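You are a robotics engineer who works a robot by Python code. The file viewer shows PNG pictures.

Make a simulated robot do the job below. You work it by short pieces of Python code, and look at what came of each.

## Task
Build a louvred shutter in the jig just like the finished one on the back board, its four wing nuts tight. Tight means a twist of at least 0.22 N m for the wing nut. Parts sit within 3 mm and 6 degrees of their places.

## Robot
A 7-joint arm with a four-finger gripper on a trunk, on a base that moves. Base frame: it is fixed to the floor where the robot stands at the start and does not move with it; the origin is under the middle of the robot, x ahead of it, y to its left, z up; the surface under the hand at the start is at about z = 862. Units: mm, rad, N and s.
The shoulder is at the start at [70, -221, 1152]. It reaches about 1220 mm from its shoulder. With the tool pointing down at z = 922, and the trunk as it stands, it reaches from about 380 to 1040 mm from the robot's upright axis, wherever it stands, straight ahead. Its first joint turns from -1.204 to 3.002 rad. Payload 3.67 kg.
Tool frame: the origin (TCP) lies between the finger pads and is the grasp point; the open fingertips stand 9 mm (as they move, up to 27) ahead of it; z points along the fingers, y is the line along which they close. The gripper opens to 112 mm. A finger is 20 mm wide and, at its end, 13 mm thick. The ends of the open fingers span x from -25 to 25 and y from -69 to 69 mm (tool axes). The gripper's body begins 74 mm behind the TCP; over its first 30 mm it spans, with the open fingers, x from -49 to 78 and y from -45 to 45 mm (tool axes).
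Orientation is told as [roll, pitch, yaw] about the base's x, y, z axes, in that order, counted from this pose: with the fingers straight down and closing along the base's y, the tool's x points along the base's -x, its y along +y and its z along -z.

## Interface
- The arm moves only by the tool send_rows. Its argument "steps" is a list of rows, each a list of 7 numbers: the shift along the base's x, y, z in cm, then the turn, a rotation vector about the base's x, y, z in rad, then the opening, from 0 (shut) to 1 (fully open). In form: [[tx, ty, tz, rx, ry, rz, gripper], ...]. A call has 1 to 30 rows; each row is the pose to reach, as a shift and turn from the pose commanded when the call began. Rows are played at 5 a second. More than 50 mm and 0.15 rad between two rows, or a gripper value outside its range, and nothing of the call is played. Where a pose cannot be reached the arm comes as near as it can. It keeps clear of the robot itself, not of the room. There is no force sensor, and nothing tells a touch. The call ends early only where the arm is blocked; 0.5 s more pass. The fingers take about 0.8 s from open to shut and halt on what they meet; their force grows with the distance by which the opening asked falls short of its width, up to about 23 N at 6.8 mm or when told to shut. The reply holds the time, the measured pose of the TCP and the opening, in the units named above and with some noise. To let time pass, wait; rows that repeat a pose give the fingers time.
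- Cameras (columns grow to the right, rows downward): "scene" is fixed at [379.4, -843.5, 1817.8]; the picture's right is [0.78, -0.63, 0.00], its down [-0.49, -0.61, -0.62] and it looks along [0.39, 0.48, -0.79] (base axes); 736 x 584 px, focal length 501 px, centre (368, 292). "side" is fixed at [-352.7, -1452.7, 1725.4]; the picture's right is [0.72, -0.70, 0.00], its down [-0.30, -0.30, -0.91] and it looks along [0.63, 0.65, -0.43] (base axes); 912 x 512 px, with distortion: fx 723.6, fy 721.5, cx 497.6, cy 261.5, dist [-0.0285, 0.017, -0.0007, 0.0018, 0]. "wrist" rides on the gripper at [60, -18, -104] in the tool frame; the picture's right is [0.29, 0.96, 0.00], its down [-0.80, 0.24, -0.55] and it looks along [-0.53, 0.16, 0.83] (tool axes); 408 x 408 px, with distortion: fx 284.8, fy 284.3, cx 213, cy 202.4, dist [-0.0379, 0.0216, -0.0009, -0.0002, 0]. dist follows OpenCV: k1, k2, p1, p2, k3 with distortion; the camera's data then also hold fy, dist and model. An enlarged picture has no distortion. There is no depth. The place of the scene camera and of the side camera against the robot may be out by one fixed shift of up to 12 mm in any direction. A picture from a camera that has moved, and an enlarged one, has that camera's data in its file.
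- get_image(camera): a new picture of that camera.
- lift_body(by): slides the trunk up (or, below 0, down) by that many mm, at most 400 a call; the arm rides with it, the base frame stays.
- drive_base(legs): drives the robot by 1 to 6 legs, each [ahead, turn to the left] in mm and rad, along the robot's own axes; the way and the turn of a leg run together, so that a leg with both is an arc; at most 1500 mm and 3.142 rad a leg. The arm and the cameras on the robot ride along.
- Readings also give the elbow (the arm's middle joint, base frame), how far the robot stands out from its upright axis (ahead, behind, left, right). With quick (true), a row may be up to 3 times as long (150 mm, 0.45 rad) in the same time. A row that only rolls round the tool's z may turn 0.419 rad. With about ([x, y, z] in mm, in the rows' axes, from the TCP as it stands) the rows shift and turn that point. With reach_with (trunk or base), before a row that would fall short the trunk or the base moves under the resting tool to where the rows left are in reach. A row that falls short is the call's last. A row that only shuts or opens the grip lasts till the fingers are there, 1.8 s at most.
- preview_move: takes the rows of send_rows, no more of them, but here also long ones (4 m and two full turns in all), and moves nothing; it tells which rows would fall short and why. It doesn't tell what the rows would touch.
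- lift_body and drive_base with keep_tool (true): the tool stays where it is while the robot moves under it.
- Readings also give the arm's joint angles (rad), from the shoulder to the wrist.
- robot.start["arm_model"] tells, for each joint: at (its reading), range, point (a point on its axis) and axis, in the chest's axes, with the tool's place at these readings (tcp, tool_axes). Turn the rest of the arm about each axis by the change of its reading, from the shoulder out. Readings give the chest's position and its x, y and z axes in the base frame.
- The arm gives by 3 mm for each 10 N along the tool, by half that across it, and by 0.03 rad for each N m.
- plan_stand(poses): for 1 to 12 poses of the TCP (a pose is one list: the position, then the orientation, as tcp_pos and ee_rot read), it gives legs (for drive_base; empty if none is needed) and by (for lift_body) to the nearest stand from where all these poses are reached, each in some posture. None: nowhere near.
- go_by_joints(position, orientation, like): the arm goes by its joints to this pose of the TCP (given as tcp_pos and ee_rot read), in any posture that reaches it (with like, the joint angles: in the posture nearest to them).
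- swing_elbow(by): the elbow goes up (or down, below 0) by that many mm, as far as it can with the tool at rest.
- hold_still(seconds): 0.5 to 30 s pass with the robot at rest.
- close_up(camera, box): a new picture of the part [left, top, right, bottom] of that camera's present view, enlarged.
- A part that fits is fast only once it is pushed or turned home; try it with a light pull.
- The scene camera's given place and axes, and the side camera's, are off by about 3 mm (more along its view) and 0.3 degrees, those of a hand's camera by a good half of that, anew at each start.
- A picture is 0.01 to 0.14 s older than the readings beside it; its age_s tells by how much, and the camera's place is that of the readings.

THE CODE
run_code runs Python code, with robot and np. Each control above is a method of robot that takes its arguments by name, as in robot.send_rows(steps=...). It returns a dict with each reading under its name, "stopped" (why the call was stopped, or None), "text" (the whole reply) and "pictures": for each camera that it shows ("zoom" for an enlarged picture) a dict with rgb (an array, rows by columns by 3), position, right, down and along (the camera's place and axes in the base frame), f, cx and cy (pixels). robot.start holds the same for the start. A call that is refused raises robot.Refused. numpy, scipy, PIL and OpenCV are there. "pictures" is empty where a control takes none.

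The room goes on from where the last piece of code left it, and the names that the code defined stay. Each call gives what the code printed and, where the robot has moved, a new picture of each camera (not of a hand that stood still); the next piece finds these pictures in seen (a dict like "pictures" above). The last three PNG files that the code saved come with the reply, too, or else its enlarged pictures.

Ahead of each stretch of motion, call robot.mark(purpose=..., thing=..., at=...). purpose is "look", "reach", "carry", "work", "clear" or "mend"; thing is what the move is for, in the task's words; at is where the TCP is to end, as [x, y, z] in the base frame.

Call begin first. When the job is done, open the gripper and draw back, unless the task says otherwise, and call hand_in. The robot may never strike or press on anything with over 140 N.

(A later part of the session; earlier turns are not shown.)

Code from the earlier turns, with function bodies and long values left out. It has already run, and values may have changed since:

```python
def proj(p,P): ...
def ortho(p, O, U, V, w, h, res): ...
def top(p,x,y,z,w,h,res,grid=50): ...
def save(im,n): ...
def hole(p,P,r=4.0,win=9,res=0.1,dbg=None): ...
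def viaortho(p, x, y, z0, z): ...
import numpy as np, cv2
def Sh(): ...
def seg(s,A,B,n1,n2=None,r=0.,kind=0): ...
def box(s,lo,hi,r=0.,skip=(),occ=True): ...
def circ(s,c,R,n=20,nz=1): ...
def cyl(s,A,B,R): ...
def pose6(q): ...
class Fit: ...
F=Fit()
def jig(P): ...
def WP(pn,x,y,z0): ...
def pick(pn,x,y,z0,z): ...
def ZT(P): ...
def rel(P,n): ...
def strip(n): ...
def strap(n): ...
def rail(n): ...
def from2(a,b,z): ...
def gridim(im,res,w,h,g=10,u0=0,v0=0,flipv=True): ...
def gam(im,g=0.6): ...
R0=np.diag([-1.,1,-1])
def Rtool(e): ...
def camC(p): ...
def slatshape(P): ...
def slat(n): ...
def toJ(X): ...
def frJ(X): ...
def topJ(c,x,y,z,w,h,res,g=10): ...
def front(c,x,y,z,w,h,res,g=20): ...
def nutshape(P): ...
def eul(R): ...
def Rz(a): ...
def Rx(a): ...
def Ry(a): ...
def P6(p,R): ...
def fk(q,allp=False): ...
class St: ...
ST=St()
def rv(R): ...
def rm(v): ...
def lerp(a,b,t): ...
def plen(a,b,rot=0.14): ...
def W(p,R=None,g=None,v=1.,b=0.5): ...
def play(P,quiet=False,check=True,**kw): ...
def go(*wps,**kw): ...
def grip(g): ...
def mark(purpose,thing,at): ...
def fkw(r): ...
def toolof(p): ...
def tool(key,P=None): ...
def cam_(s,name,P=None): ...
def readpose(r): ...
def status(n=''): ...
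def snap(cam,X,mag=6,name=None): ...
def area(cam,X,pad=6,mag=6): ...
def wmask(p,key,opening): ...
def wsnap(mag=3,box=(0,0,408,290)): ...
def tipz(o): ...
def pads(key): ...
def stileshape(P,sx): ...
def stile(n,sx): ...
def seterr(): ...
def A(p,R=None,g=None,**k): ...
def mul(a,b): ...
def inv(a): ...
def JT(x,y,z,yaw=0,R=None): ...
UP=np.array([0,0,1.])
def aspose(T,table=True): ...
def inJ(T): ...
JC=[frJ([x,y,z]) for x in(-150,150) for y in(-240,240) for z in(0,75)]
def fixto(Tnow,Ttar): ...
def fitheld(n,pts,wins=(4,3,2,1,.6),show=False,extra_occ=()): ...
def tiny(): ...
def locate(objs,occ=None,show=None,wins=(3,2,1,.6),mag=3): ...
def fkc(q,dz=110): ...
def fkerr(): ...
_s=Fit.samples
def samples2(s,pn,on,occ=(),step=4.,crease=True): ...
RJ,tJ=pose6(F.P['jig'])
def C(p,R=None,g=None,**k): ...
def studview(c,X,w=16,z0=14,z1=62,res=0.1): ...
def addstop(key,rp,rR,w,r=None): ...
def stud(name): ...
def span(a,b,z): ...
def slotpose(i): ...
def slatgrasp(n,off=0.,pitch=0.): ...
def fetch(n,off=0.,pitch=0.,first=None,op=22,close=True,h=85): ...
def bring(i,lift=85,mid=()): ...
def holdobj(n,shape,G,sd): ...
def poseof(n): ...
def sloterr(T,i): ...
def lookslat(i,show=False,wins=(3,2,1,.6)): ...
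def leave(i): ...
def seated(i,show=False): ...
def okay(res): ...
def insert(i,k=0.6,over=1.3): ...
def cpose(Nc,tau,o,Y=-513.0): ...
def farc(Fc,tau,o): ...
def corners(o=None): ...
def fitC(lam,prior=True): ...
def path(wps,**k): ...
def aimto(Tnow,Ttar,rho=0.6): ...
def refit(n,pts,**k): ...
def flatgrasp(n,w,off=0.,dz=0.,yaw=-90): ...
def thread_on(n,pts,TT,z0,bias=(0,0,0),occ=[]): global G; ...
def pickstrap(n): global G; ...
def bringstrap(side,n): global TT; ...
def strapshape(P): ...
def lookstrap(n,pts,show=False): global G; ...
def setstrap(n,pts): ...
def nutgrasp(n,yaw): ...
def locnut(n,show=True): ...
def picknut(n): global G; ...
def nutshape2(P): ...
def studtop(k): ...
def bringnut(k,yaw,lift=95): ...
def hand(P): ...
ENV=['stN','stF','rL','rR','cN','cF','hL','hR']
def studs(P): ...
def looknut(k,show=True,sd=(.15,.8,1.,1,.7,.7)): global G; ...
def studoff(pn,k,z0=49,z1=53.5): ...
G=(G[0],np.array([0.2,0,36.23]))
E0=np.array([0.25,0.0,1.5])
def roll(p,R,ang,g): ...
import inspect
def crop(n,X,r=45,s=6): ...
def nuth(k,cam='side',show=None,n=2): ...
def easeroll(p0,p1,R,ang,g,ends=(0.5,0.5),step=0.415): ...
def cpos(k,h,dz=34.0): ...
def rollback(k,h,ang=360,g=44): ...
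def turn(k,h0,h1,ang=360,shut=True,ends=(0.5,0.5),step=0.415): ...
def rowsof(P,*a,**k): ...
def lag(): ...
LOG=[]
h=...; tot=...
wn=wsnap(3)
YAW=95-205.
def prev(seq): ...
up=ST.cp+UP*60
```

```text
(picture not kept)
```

```python
for k in ['NL','FL','FR']:
    p=cpos(k,50)
    ys=list(np.arange(30,290,10));print(k,'  ccw',ys[0],prev([(up,YAW),(p+UP*60,-20)]+[(p,y) for y in ys])[:260])
for k,y0 in [('NL',215),('NL',230),('FL',195),('FL',215),('FR',140),('FR',175),('FR',185)]:
    p=cpos(k,50)
    print(k,y0,prev([(up,YAW),(p+UP*60,y0),(p,y0)]+[(p,y) for y in np.arange(y0-20,y0-361,-20)])[:260])
tiny()
```

```text
NL   ccw 30 every row is in reach
FL   ccw 30 would fall short: row 26, 27, 28 (row 26: joint 7 at its end (1 is at the shoulder); short by 0.0 mm and 0.105 rad; another posture of the arm reaches the last pose; with reach_with the robot looks for a place from which the rows are in reach)
FR   ccw 30 would fall short: row 23, 24, 25, 26, 27, 28 (row 23: joint 7 at its end (1 is at the shoulder); short by 0.0 mm and 0.175 rad; another posture of the arm reaches the last pose; with reach_with the robot looks for a place from which the rows are in reach)
NL 215 every row is in reach
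NL 230 every row is in reach
FL 195 every row is in reach
FL 215 every row is in reach
FR 140 every row is in reach
FR 175 every row is in reach
FR 185 every row is in reach
at 316 s; pictures: scene, wrist, side, t1.png
```

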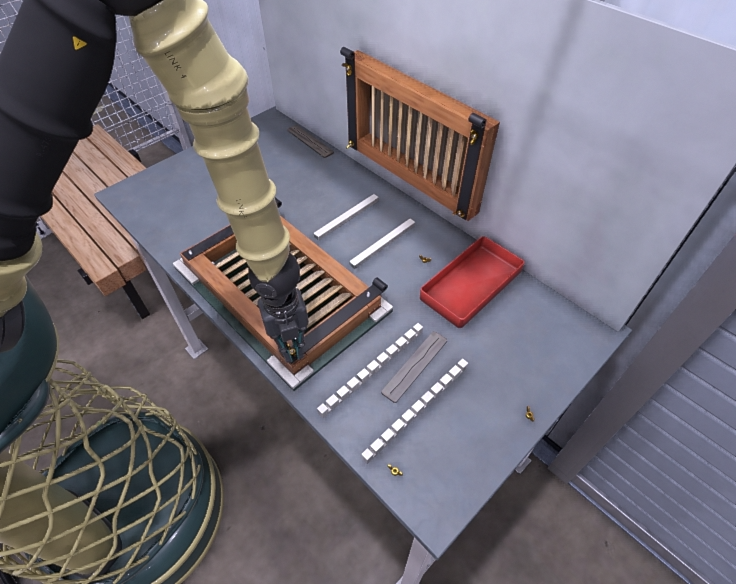

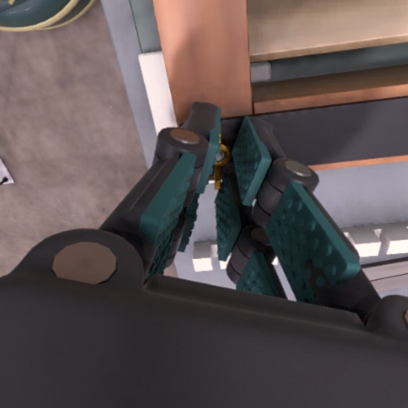

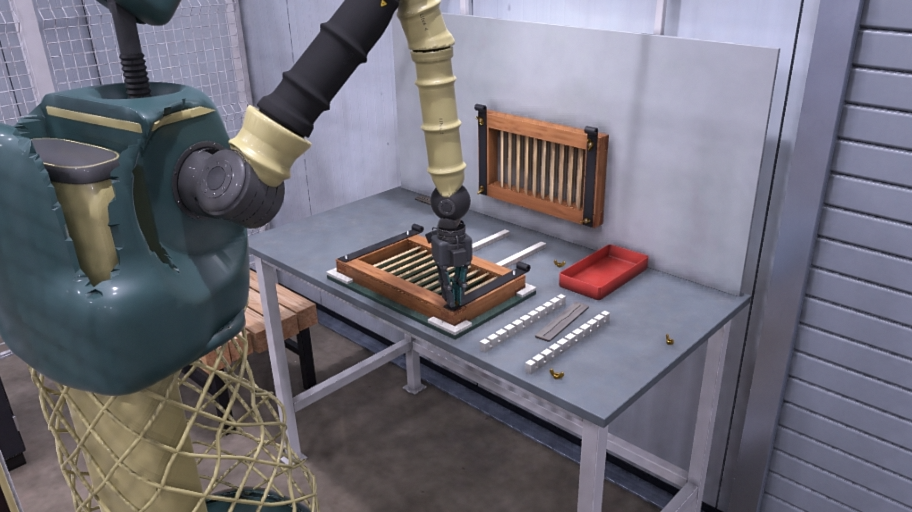

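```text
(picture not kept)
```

```python
Rg,pg=nutgrasp('n1',-80);print(pg,np.degrees(rv(Rg@R0.T)))
mark('clear','wing nut',ST.cp+UP*40)
grip(22)
mark('reach','wing nut',pg)
go(W(ST.cp+UP*45,ST.cR,22,v=.5,b=.5),C(pg+UP*95,Rg,22,b=.5),C(pg+UP*24,Rg,v=.45),C(pg+UP*12,Rg,v=.07))
locnut('n1');print(F.P['n1'])
```

```text
[ 623.25 -625.21  885.7 ] [  0.     0.   -73.34]
#125 t=319.3 rows 15 tool [ 621.53 -624.97  897.2 ] err [-1.47  0.24  1.  ] rot [ 0.02 -0.02 -0.07] open 21.6 q [ 2.62  0.75 -0.89  1.94  0.02 -0.32  0.46]
T125 [ 1.03  0.91 -0.22  0.01 -0.   -0.01] +- [0.15 0.23 0.53 0.06 0.06 0.06]
W125_249/n1 n90 0.15
err [-0.45  1.15  0.78] [ 0.03 -0.02 -0.07]
[ 623.25 -625.21    0.     16.66    0.      0.  ]
at 319 s; pictures: scene, wrist, side, t1.png
```

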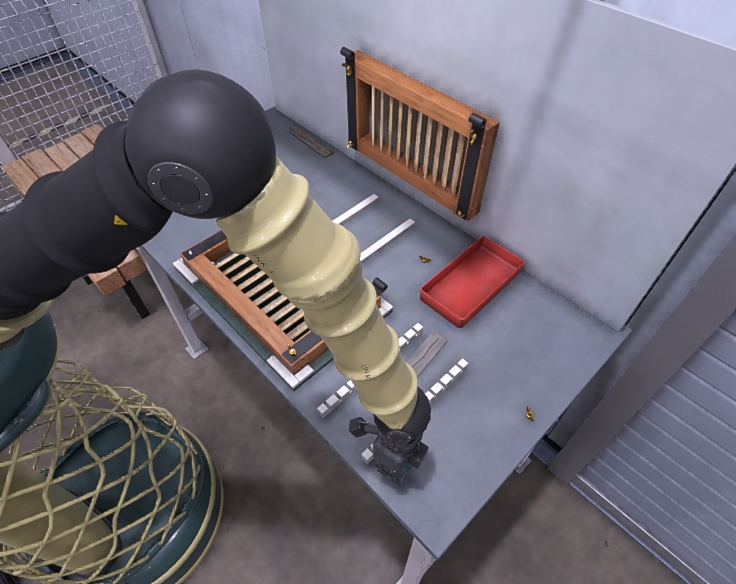

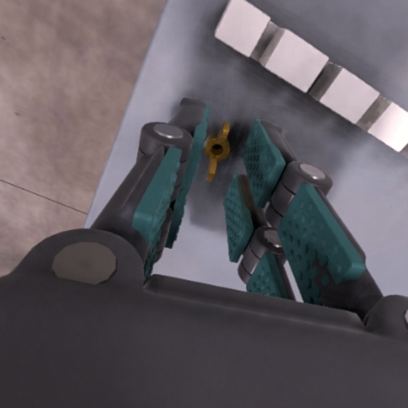

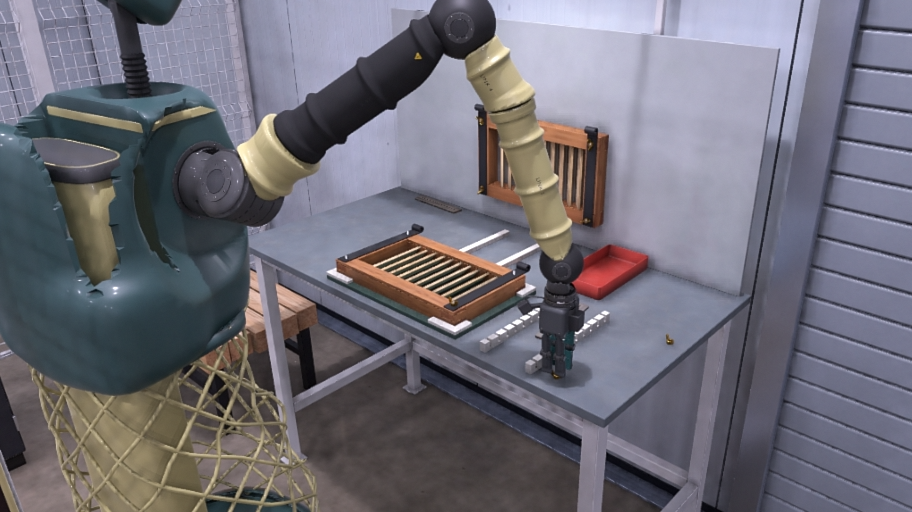

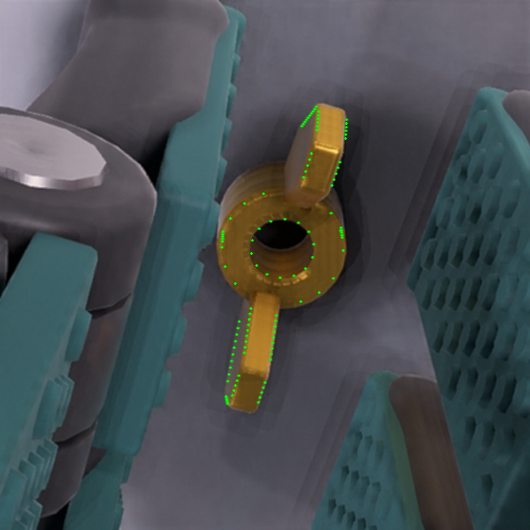

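```python
def refit():
    a=area('scene',JC);b=area('side',JC)
    old={k:toJ(stud(k))[:2] for k in ['NL','NR','FL','FR']}
    for k in ['NL','FL','FR']:
        o=[studoff(pn,k) for pn in (a,b)]
        d=np.linalg.solve(np.array([o[0][0][:2],o[1][0][:2]]),[o[0][1],o[1][1]])
        print(k,old[k],'off',o[0][1].round(2),o[1][1].round(2))
    return a,b
a,b=refit()
ims=[np.hstack([studoff(pn,k)[2] for pn in (a,b)]) for k in ['NL','FL','FR']]
save(cv2.resize(np.hstack(ims),None,fx=1.5,fy=1.5),'t1.png')
print([k for k in F.P if not k[0] in 'Tg'])
```

```text
NL [-109.85  198.87] off 0.0 0.0
FL [110.04 198.45] off 1.1 0.45
FR [ 110.51 -197.55] off 1.55 -0.05
['shift', 'cam_scene', 'cam_side', 'cam_wrist', 'jigdim', 'jig', 'stripdim', 'strapdim', 'raildim', 'stiledim', 'c1', 'c2', 's1', 's2', 'r1', 'r2', 'stR', 'stL', 'paddim', 'slatdim', 'slA', 'slB', 'slC', 'slD', 'slE', 'slF', 'slG', 'slH', 'slI', 'slJ', 'nutdim', 'n1', 'n2', 'n3', 'n4', 'slotdim', 'stN', 'stF', 'rL', 'L0', 'dH', 'L1', 'L2', 'L3', 'L4', 'L5', 'L6', 'L7', 'L8', 'L9', 'rR', 'cN', 'cF', 'hL', 'hR']
at 319 s; pictures: t1.png
```

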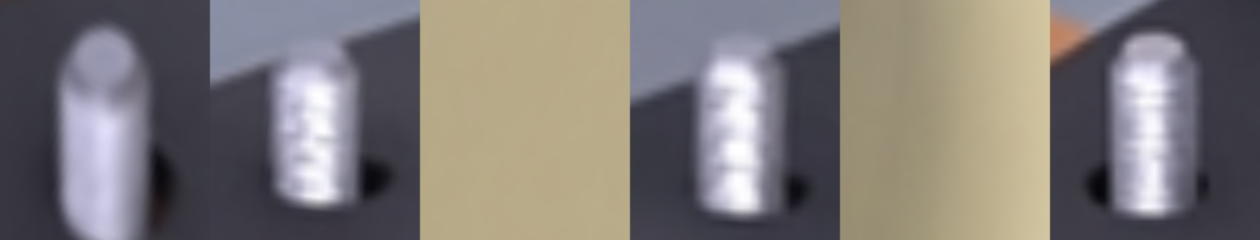

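```python
def bringnut(k,y0,y1,lift=110,via=None):
    Rt=Rz(y1)@R0;pt=studtop(k)-Rt@G[1];mark('carry','wing nut',pt)
    p0=ST.cp+UP*lift;p1=pt+UP*40-E0;Ry_=lambda s:Rz(y0+(y1-y0)*s)@R0
    pm=(p0+p1)/2 if via is None else np.array(via)
    go(W(ST.cp+UP*22,ST.cR,v=.5,b=.4),W(p0,Ry_(.08),v=.8,b=.45),W(pm,Ry_(.54),b=.5),W(p1,Rt,b=.5),C(pt+UP*11,Rt,v=.25),C(pt+UP*3.5,Rt,v=.06));fkerr()
picknut('n1')
if 2.5<ST.open<4.5:
    bringnut('NL',-73.34,185);T=looknut('NL',sd=(.3,1,1.,2,1,1))
```

```text
#126 t=320.8 rows 5 tool [ 623.51 -626.35  886.29] err [ 0.09 -0.45  1.66] rot [-0.01 -0.01 -0.03] open 3.1 q [ 2.61  0.77 -0.87  1.93  0.02 -0.31  0.46]
G [ 1.17  0.07 35.93] open 3.1
#128 t=330.2 rows 40 tool [568.9   77.65 959.81] err [-0.24  1.11  2.93] rot [ 0.26  0.13 -0.13] open 3.1 q [ 2.37  0.17  0.47  2.34 -1.31 -0.45 -1.42]
   fk err [ 0.02 -0.17  3.03] [ 0.25  0.08 -0.16] elbow [584.9, -143.9, 1603.8] chest [70.1, 8.2, 1261.2]
stN n12 0.23; rL n11 0.35; cN n18 0.08; hL n13 0.12; jig n31 0.05 [ 0.14 -0.62 -0.31 -0.01  0.   -0.01]
T128 [ 0.19 -0.62 -0.16 -0.01  0.   -0.01] +- [0.16 0.1  0.4  0.06 0.06 0.05]
dH [ 0.04 -0.64  0.54 -0.99  0.14  0.03] +- [0.24 0.28 0.44 1.38 0.93 0.87]
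S128_255/H n26 0.28; D128_256/H n37 0.22
nut - stud top [0.31 0.71 5.31] G [ 1.82 -0.04 35.4 ]
err [-0.05  0.49  2.77] [ 0.25  0.14 -0.13]
at 330 s; pictures: scene, wrist, side, t1.png
```

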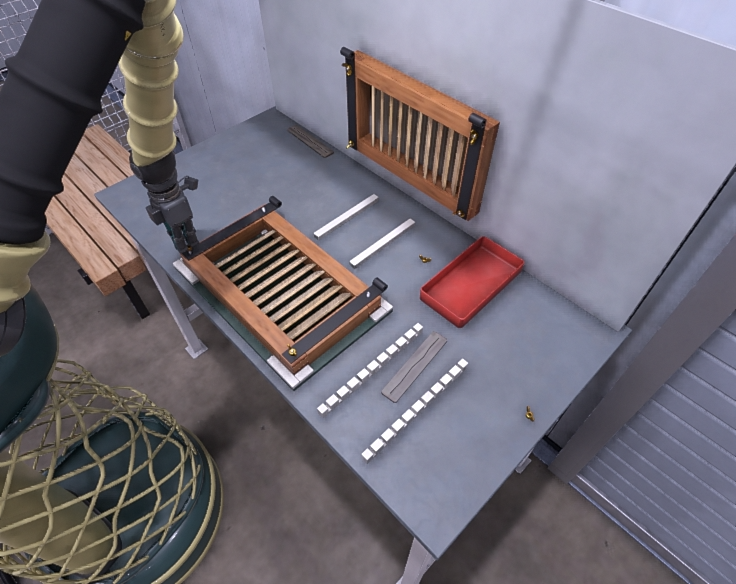

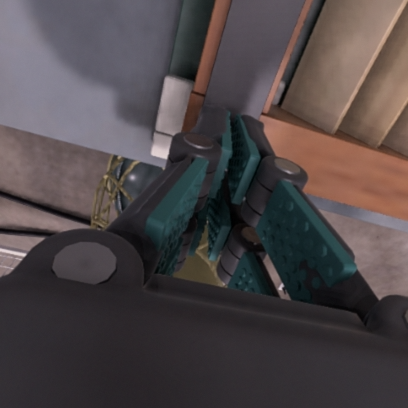

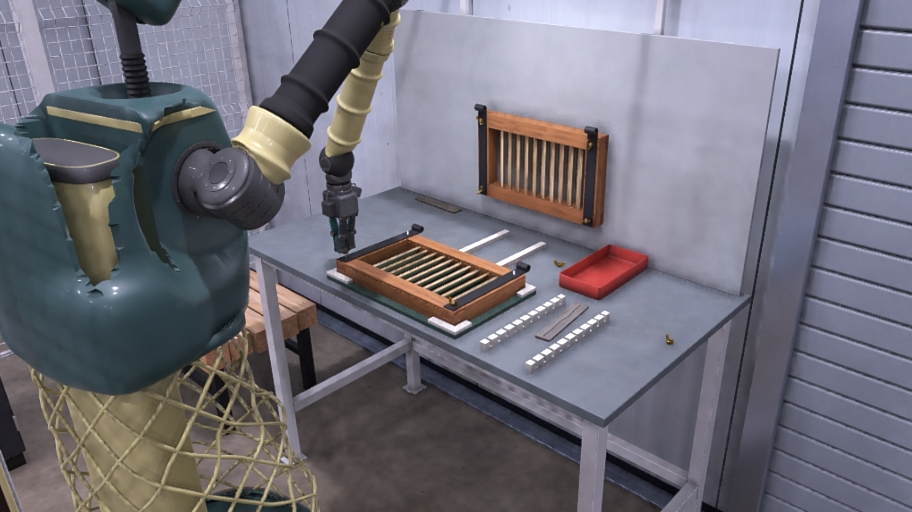

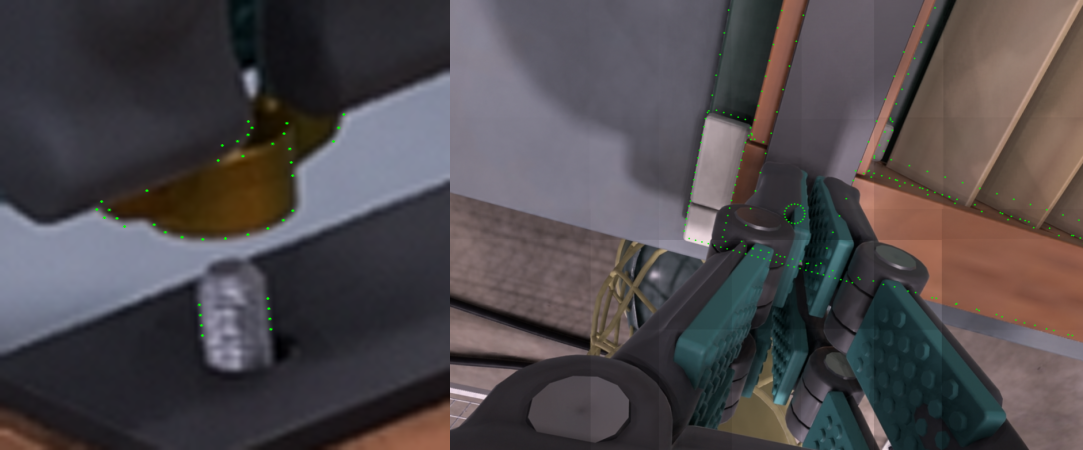

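```python
def lowernut(k,T,below=2.6):
    d=studtop(k)-T[1];back=0.4*(ST.ep-E0)
    p=ST.cp+d+back-UP*below;mark('carry','wing nut',p)
    go(W(p+UP*(below+1.5),ST.cR,v=.05,b=.3),W(p,ST.cR,v=.04));fkerr()
lowernut('NL',T);T=looknut('NL')
```

```text
#129 t=331.2 rows 4 tool [569.07  78.22 955.16] err [0.3  2.21 5.68] rot [ 0.22  0.07 -0.03] open 3.1 q [ 2.36  0.16  0.46  2.34 -1.32 -0.44 -1.4 ]
   fk err [-1.01  2.32  4.69] [0.26 0.05 0.03] elbow [589.0, -140.3, 1606.8] chest [68.8, 9.3, 1261.3]
stN n11 0.27; rL n12 0.43; cN n13 0.10; hL n18 0.13; jig n30 0.03 [ 0.54 -0.49 -0.38 -0.   -0.    0.01]
T129 [ 0.49 -0.48 -0.45 -0.01 -0.01  0.  ] +- [0.17 0.1  0.39 0.06 0.06 0.05]
dH [ 0.04  0.45 -0.14 -0.52  0.21 -0.06] +- [0.14 0.24 0.42 0.86 0.67 0.65]
S129_259/H n29 0.22; D129_260/H n41 0.23
nut - stud top [0.44 1.39 0.21] G [ 1.37 -0.08 35.55]
err [0.79 1.73 5.22] [ 0.21  0.06 -0.03]
at 331 s; pictures: scene, wrist, side, t1.png
```

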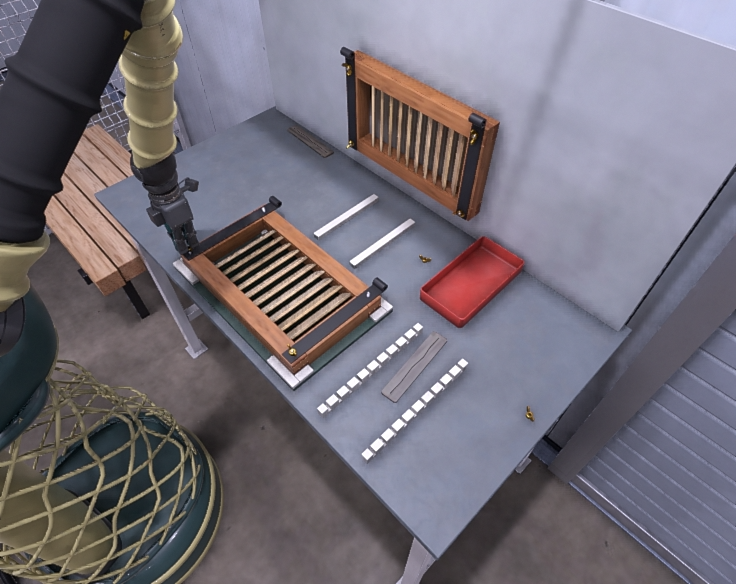

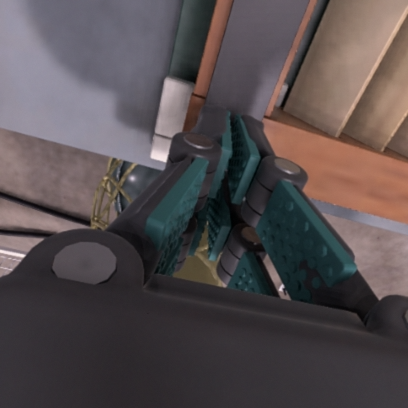

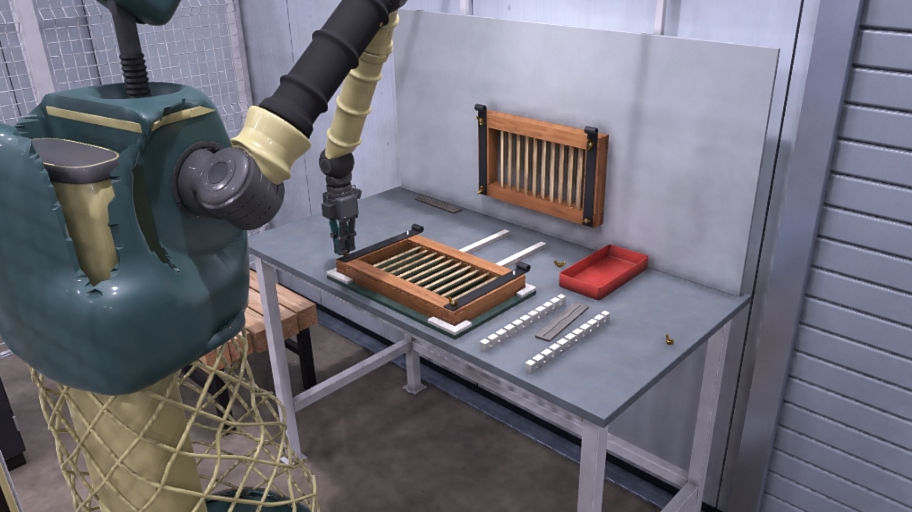

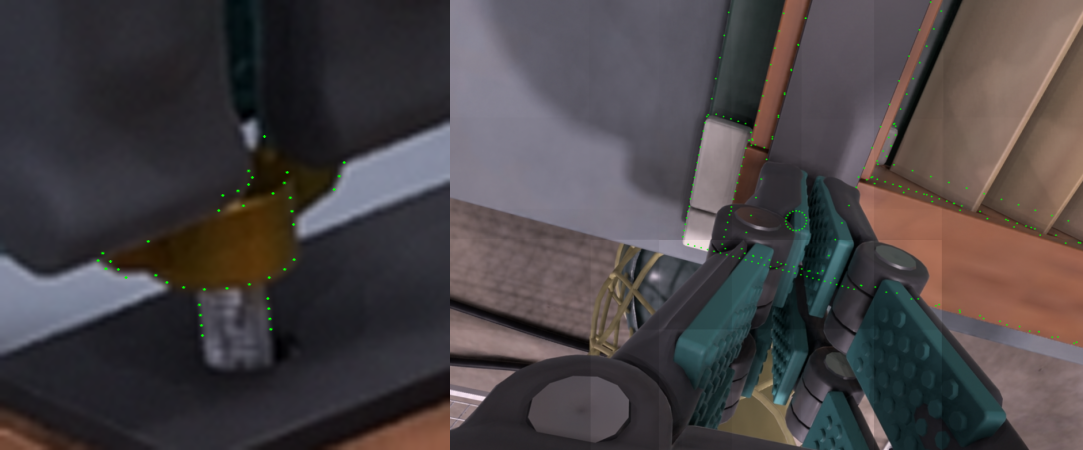

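```python
def slidenut(k,T,ease=0.8,gain=1.15):
    d=studtop(k)-T[1];d[2]=0;p=ST.cp+d*gain+UP*ease;mark('carry','wing nut',p)
    play([((p+ST.cp)/2+UP*ease/2,ST.cR,0),(p,ST.cR,0)]);fkerr()
slidenut('NL',T);T=looknut('NL')
```

```text
#130 t=332.1 rows 2 tool [567.19  76.8  953.58] err [-1.21  2.43  3.3 ] rot [ 0.46 -0.03 -0.04] open 3.1 q [ 2.36  0.16  0.46  2.34 -1.33 -0.43 -1.4 ]
   fk err [-1.24  2.29  3.47] [ 0.47  0.14 -0.11] elbow [589.3, -136.6, 1606.2] chest [69.8, 9.2, 1261.6]
stN n16 0.22; rL n8 0.40; cN n19 0.09; hL n13 0.05; jig n31 0.06 [ 0.1  -1.06 -0.52 -0.01 -0.   -0.01]
T130 [ 0.1  -1.06 -0.49 -0.01 -0.   -0.01] +- [0.15 0.1  0.37 0.06 0.06 0.05]
dH [-0.01  0.08  0.15 -0.2   0.08  0.11] +- [0.15 0.27 0.42 0.93 0.68 0.67]
S130_263/H n15 0.12; D130_264/H n25 0.69
nut - stud top [-2.   -0.27 -1.25] G [ 1.29 -0.08 35.4 ]
err [-1.11  1.37  2.81] [ 0.45 -0.04 -0.05]
at 332 s; pictures: scene, wrist, side, t1.png
```

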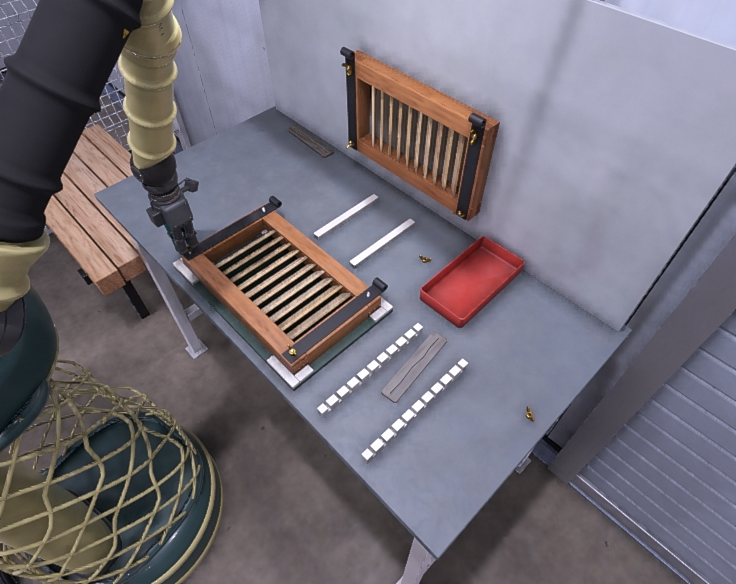

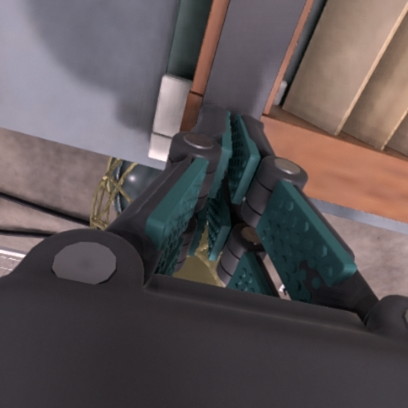

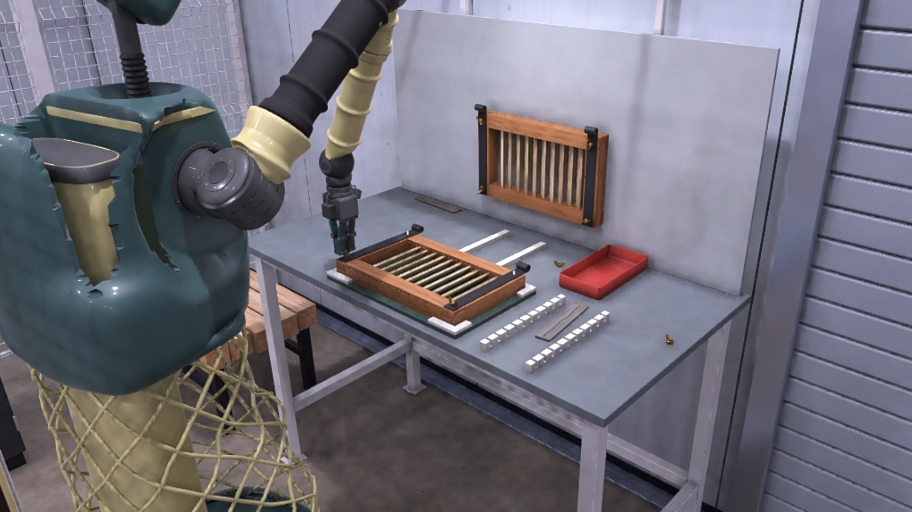

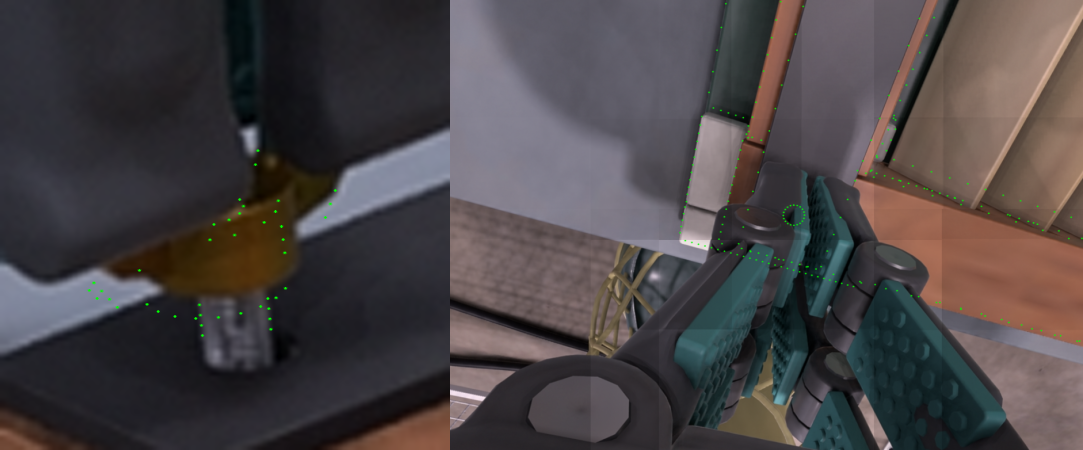

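```python
def refitnut(k,guess=None,sd=(.2,2,2,4,1,1),wins=(2.5,1.5,1,.6)):
    global G
    X=studtop(k)
    if guess is not None:
        G=(G[0],inv(tool(ST.key))[0]@(X+RJ@np.array(guess))+inv(tool(ST.key))[1]);G[1][1]=0
    holdobj('H',nutshape2,G,sd)
    sn=snap('scene',X);dn=snap('side',X)
    F.solve([(sn,'H'),(dn,'H')],['dH'],wins=wins,occ=['hand','studs'],step=1)
    T=poseof('H');G=mul(inv(tool(ST.key)),T);print('nut - stud top',(T[1]-X)@RJ,'axis',T[0][:,2]@RJ,'G',G[1])
    o=[]
    for pn,r in ((dn,45),(sn,45)):
        uv=proj(F.cam(pn),X+UP*4)[0].astype(int);o.append(F.draw(pn,['H','studs'],occ=['hand'],scale=6,boxp=(uv[0]-r,uv[1]-r,uv[0]+r,uv[1]+r),step=1.5))
    save(np.hstack(o),'t1.png');return T
T=refitnut('NL',guess=(0,0,-.5))
```

```text
dH [ 0.07  0.25  1.29 -2.17  0.16 -0.01] +- [0.18 0.3  0.23 2.16 0.92 0.95]
S130_265/H n22 0.23; D130_266/H n26 0.23
nut - stud top [-0.29 -0.29  0.78] axis [-0.07  0.    1.  ] G [ 3.   -0.08 33.37]
at 332 s; pictures: t1.png
```

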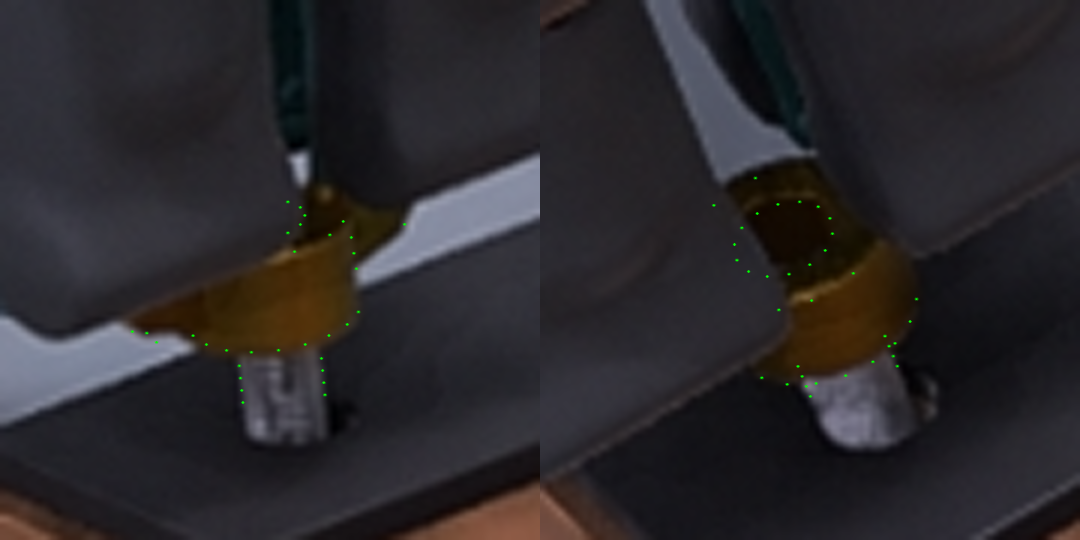

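```python
X=studtop('NL')
def oc(pn,X,w=44,h=34,res=0.1,gain=1.8):
    c=F.cam(pn);v=X-c['position'];v/=np.linalg.norm(v);u=np.cross(v,UP);u/=np.linalg.norm(u);d=np.cross(v,u)
    im=np.clip(ortho(c,X,u,d,w,h,res).astype(float)*gain,0,255).astype(np.uint8).copy()
    H,Wd=im.shape[:2]
    for i in range(-4,5):
        cv2.line(im,(Wd//2+int(i*5/res),0),(Wd//2+int(i*5/res),H),(0,255,0) if i==0 else (0,120,0),1)
        cv2.line(im,(0,H//2+int(i*5/res)),(Wd,H//2+int(i*5/res)),(0,255,0) if i==0 else (0,120,0),1)
    return im
save(np.vstack([np.hstack([oc(n,X) for n in ['D128_256','D129_260','D130_266']]),np.hstack([oc(n,X) for n in ['S128_255','S129_259','S130_265']])]),'t1.png')
```

```text
at 332 s; pictures: t1.png
```

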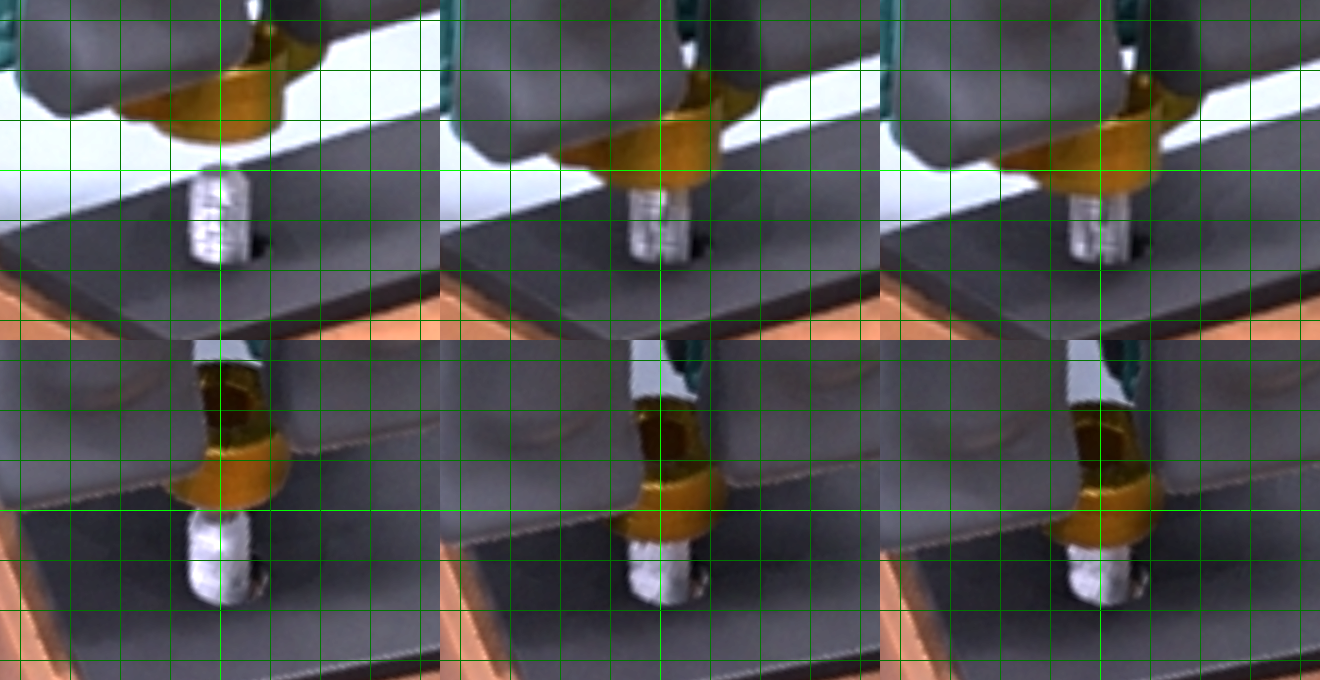

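```python
print([n for n in F.pics if n[1:4] in('128','129','130')])
r=robot.get_image(camera='wrist');print(r['text'])
W129=[n for n in F.pics if n.startswith('W129')][0];W130=[n for n in F.pics if n.startswith('W130')][0]
wn=wsnap(3)
g=lambda n:cv2.cvtColor(F.pics[n]['rgb'],cv2.COLOR_RGB2GRAY).astype(np.float32)
def sh(a,b,box):
    l,t,r_,b_=box;A=g(a)[t:b_,l:r_];B=g(b)[t:b_,l:r_];w=np.eye(2,3,dtype=np.float32)
    cv2.findTransformECC(A,B,w,cv2.MOTION_TRANSLATION,(3,100,1e-6),None,5);return w[:,2]
for nm,box in [('finger tips',(600,350,800,440)),('knuckle L',(520,400,660,520)),('stop',(440,200,590,370)),('stile',(800,250,1100,450))]:
    print(nm,sh(W129,W130,box),sh(W130,wn,box))
for a,b,c in [('D129_260','D130_264','D130_266'),('S129_259','S130_263','S130_265')]:
    uv=proj(F.cam(a),X)[0].astype(int);print(uv,F.pics[a]['rgb'].shape)
    for nm,box in [('nut',(uv[0]-20,uv[1]-15,uv[0]+20,uv[1]+15)),('finger',(uv[0]-50,uv[1]-50,uv[0]-10,uv[1])),('hand',(uv[0]-110,5,uv[0]+80,uv[1]-150))]:
        print(a,nm,sh(a,b,box),sh(b,c,box))
tiny()
```

```text
['W128n', 'W128', 'S128_255', 'D128_256', 'W129n', 'W129', 'S129_259', 'D129_260', 'W130n', 'W130', 'S130_263', 'D130_264', 'S130_265', 'D130_266']
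taken
finger tips [ 0.05 -0.02] [ 0. -0.]
knuckle L [-0.01  0.03] [0. 0.]
stop [-7.04 -6.77] [-0.  0.]
stile [-2.82 -5.66] [ 0. -0.]
[469 245] (514, 912, 3)
D129_260 nut [-0.2   0.74] [-0.   -0.01]
D129_260 finger [-0.64  0.93] [ 0.01 -0.01]
D129_260 hand [0.14 1.6 ] [ 0.   -0.02]
[363 289] (584, 736, 3)
S129_259 nut [0.17 1.38] [ 0.02 -0.02]
S129_259 finger [-0.29  1.54] [ 0.01 -0.  ]
S129_259 hand [-0.17  2.7 ] [-0.   -0.01]
at 332 s; pictures: t1.png
```

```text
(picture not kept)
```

```python
def looknut(k,show=True,sd=(.12,.3,.3,1,.5,.5),rs=0.35):
    global G
    holdobj('H',nutshape2,G,sd);X=studtop(k)
    F.prior['T'+ST.key]=(np.zeros(6),[1.2,1.2,1.2,rs,rs,0.1])
    wn=wsnap(3);env=ENV+['jig'];F.solve([(wn,o) for o in env],['T'+ST.key],wins=(2,1,.6),occ=ENV,step=2.5,verbose=False);Mw=list(F.Ms)
    print('; '.join('%s n%d %.2f'%(M['on'],len(M['i']),np.median(abs(F.resid(M,F.P,{})))) for M in Mw),F.P['T'+ST.key])
    sn=snap('scene',X);dn=snap('side',X)
    F.solve([(sn,'H'),(dn,'H')],['T'+ST.key,'dH'],wins=(2.5,1.5,1,.6),occ=['hand','studs'],step=1,keep=Mw)
    T=poseof('H');G=mul(inv(tool(ST.key)),T);print('nut - stud top',(T[1]-X)@RJ,'G',G[1]);seterr()
    if show:
        o=[]
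        for pn in (dn,sn):
            uv=proj(F.cam(pn),X+UP*4)[0].astype(int);o.append(F.draw(pn,['H','studs'],occ=['hand'],scale=6,boxp=(uv[0]-45,uv[1]-45,uv[0]+45,uv[1]+45),step=1.5))
        save(np.hstack(o),'t1.png')
    else: tiny()
    return T
G=(R0.T@Rz(-90),np.array([1.45,0,35.5]));F.P['T130'][:]=0
T=looknut('NL')
```

```text
Traceback (most recent call last):
  File "code117", line 18, in <module>
    T=looknut('NL')
  File "code117", line 5, in looknut
    wn=wsnap(3);env=ENV+['jig'];F.solve([(wn,o) for o in env],['T'+ST.key],wins=(2,1,.6),occ=ENV,step=2.5,verbose=False);Mw=list(F.Ms)
                                ~~~~~~~^^^^^^^^^^^^^^^^^^^^^^^^^^^^^^^^^^^^^^^^^^^^^^^^^^^^^^^^^^^^^^^^^^^^^^^^^^^^^^^^^
  File "code41", line 26, in samples2
    return _s(s,pn,on,occ,step,crease)
TypeError: 'tuple' object is not callable
at 332 s; pictures: 1732_zoom.png, 1733_zoom.png, 1734_zoom.png
```

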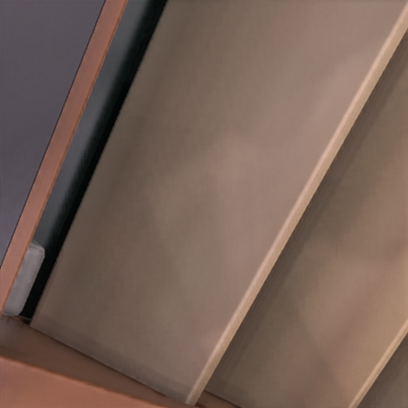

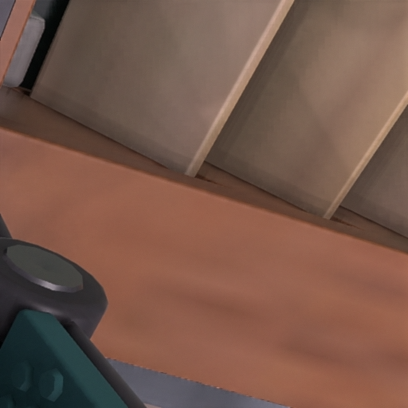

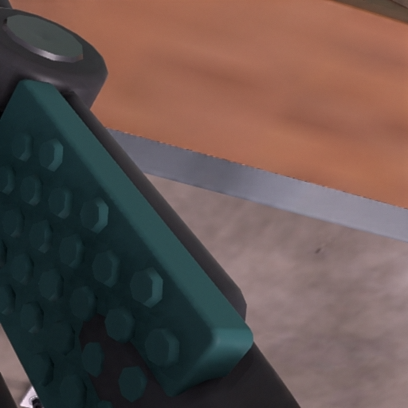

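```python
import linecache,re,types,gc
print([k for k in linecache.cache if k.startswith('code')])
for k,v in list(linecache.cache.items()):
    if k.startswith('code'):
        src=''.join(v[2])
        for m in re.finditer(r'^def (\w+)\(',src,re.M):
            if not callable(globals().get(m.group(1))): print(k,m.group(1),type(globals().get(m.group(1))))
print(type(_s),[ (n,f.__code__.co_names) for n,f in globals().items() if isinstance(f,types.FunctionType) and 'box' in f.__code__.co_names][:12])
print([o for o in gc.get_objects() if isinstance(o,types.FunctionType) and o.__name__=='box'])
import traceback
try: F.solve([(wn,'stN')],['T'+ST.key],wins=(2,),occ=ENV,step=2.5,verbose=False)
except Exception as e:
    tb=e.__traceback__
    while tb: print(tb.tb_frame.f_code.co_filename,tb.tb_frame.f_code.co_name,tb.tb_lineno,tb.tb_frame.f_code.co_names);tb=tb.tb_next
tiny()
```

```text
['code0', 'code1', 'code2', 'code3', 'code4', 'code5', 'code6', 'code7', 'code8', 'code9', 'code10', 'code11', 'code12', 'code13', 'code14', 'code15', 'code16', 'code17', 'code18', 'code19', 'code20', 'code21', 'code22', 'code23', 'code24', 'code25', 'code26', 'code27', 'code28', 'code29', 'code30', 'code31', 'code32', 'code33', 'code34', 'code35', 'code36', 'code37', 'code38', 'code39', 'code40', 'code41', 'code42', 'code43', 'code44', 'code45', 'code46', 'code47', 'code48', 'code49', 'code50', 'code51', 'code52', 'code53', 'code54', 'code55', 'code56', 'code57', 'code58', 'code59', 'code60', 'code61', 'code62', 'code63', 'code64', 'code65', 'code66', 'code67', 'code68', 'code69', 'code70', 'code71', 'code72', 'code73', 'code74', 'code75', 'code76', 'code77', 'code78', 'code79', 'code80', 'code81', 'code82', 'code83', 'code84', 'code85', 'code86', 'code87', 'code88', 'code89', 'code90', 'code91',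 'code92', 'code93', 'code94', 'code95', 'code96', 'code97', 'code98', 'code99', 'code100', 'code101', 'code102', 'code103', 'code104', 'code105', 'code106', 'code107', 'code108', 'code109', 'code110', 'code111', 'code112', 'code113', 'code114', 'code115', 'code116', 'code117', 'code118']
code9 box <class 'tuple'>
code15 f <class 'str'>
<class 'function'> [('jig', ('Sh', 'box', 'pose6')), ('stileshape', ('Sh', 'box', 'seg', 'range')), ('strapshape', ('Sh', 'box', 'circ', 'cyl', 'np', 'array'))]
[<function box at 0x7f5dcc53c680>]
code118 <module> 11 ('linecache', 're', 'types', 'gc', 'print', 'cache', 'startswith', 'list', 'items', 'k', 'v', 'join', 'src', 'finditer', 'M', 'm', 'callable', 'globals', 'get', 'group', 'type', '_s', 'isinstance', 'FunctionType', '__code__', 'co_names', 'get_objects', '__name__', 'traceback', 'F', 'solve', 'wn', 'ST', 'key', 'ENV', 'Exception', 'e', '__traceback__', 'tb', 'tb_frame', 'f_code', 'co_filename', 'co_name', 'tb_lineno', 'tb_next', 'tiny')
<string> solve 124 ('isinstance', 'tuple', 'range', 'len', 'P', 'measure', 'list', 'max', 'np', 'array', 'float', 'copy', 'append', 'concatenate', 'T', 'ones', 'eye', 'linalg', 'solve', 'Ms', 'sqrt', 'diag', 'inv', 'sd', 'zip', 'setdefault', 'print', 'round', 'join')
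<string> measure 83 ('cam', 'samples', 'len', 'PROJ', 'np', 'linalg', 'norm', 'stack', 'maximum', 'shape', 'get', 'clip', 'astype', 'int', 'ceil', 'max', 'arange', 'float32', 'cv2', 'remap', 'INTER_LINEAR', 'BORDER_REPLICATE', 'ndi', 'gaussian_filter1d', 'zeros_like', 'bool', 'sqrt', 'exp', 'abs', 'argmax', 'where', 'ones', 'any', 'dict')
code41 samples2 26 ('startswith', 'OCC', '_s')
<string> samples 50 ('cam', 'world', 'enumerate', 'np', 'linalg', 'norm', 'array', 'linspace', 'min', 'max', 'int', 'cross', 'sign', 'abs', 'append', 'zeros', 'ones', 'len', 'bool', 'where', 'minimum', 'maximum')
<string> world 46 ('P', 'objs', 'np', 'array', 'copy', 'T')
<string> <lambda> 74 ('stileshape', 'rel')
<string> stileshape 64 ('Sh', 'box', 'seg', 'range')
at 332 s; pictures: t1.png
```

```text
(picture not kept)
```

```python
box=[o for o in gc.get_objects() if isinstance(o,types.FunctionType) and o.__name__=='box'][0]
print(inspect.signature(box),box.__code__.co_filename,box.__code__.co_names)
# any other helper names that now hold non-functions but are called somewhere?
import dis
called=set()
fs=[o for o in gc.get_objects() if isinstance(o,types.FunctionType) and o.__globals__ is globals()]
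used={}
for fn in fs:
    for ins in dis.get_instructions(fn):
        if ins.opname=='LOAD_GLOBAL': used.setdefault(ins.argval,set()).add(fn.__name__)
print({n:sorted(used[n])[:4] for n in ['a','b','c','g','h','r','v','k','m','e','f','p','o','X','P','T','up','prev','ys','lag','sh','oc','nm','uv','i','tot','src','crop','hm','fn','fs','ims','refit','turn','cpos'] if n in used})
T=looknut('NL')
```

```text
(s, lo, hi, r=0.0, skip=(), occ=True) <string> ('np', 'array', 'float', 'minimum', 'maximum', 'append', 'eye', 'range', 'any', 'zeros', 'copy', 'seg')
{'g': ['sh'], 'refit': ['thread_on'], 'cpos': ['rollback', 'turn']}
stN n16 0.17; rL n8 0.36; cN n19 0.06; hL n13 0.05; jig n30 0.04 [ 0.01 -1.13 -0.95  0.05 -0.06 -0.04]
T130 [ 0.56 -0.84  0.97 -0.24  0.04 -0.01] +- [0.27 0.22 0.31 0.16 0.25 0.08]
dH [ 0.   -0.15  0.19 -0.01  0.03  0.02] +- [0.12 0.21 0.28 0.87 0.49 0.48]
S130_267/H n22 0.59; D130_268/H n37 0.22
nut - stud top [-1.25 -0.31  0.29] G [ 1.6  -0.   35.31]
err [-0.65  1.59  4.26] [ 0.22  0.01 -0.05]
at 332 s; pictures: t1.png
```

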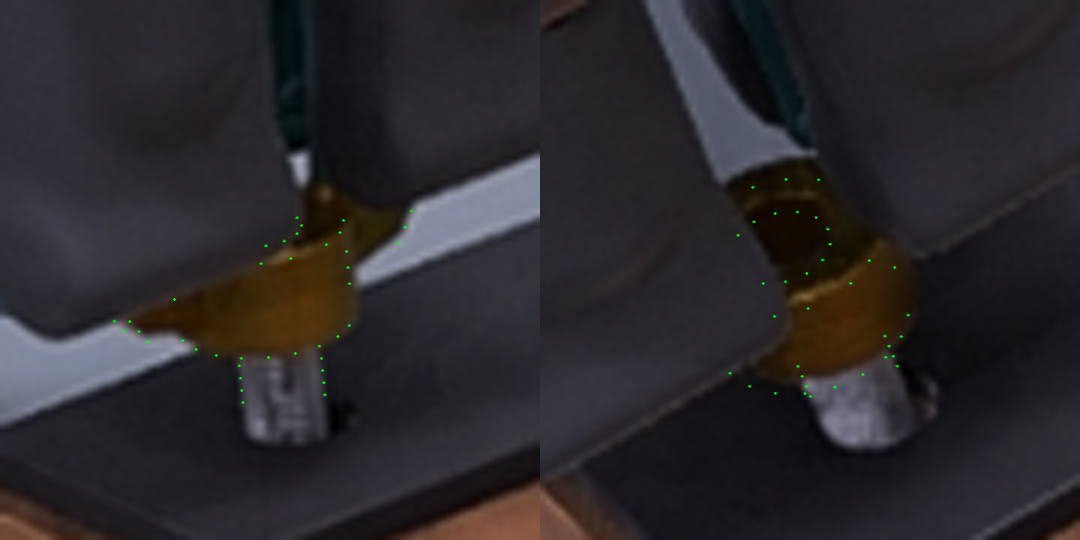

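```python
for cam in ['scene','side','wrist']:
    r=robot.get_image(camera=cam);print(cam,[ (k,v.get('age_s')) for k,v in r['pictures'].items()])
r=robot.hold_still(seconds=0.5);print(r['text'][:200])
dn=snap('side',X);sn=snap('scene',X);wn=wsnap(3)
for a,b in [('D130_268',dn),('S130_267',sn)]:
    uv=proj(F.cam(a),X)[0].astype(int)
    for nm,bx in [('nut',(uv[0]-20,uv[1]-15,uv[0]+20,uv[1]+15)),('finger',(uv[0]-50,uv[1]-50,uv[0]-10,uv[1])),('hand',(uv[0]-110,5,uv[0]+80,uv[1]-150))]:
        print(a,nm,sh(a,b,bx))
save(np.hstack([oc(dn,X),oc(sn,X)]),'t1.png')
```

```text
scene [('scene', 0.097)]
side [('side', 0.088)]
wrist [('wrist', 0.019)]
time_s: 332.6
tcp_pos: [567.7, 77.3, 953.9]
ee_rot: [-0.004, -0.002, -3.056]
opening: 3.1
joint angles: [2.361, 0.161, 0.459, 2.34, -1.33, -0.435, -1.398]
elbow: [585.6, -142.0, 1604.8]
trunk travel l
D130_268 nut [0.41 2.38]
D130_268 finger [1.26 3.57]
D130_268 hand [0.83 3.28]
S130_267 nut [1.11 4.26]
S130_267 finger [1.48 4.12]
S130_267 hand [1.68 3.57]
at 333 s; pictures: scene, wrist, side, t1.png
```

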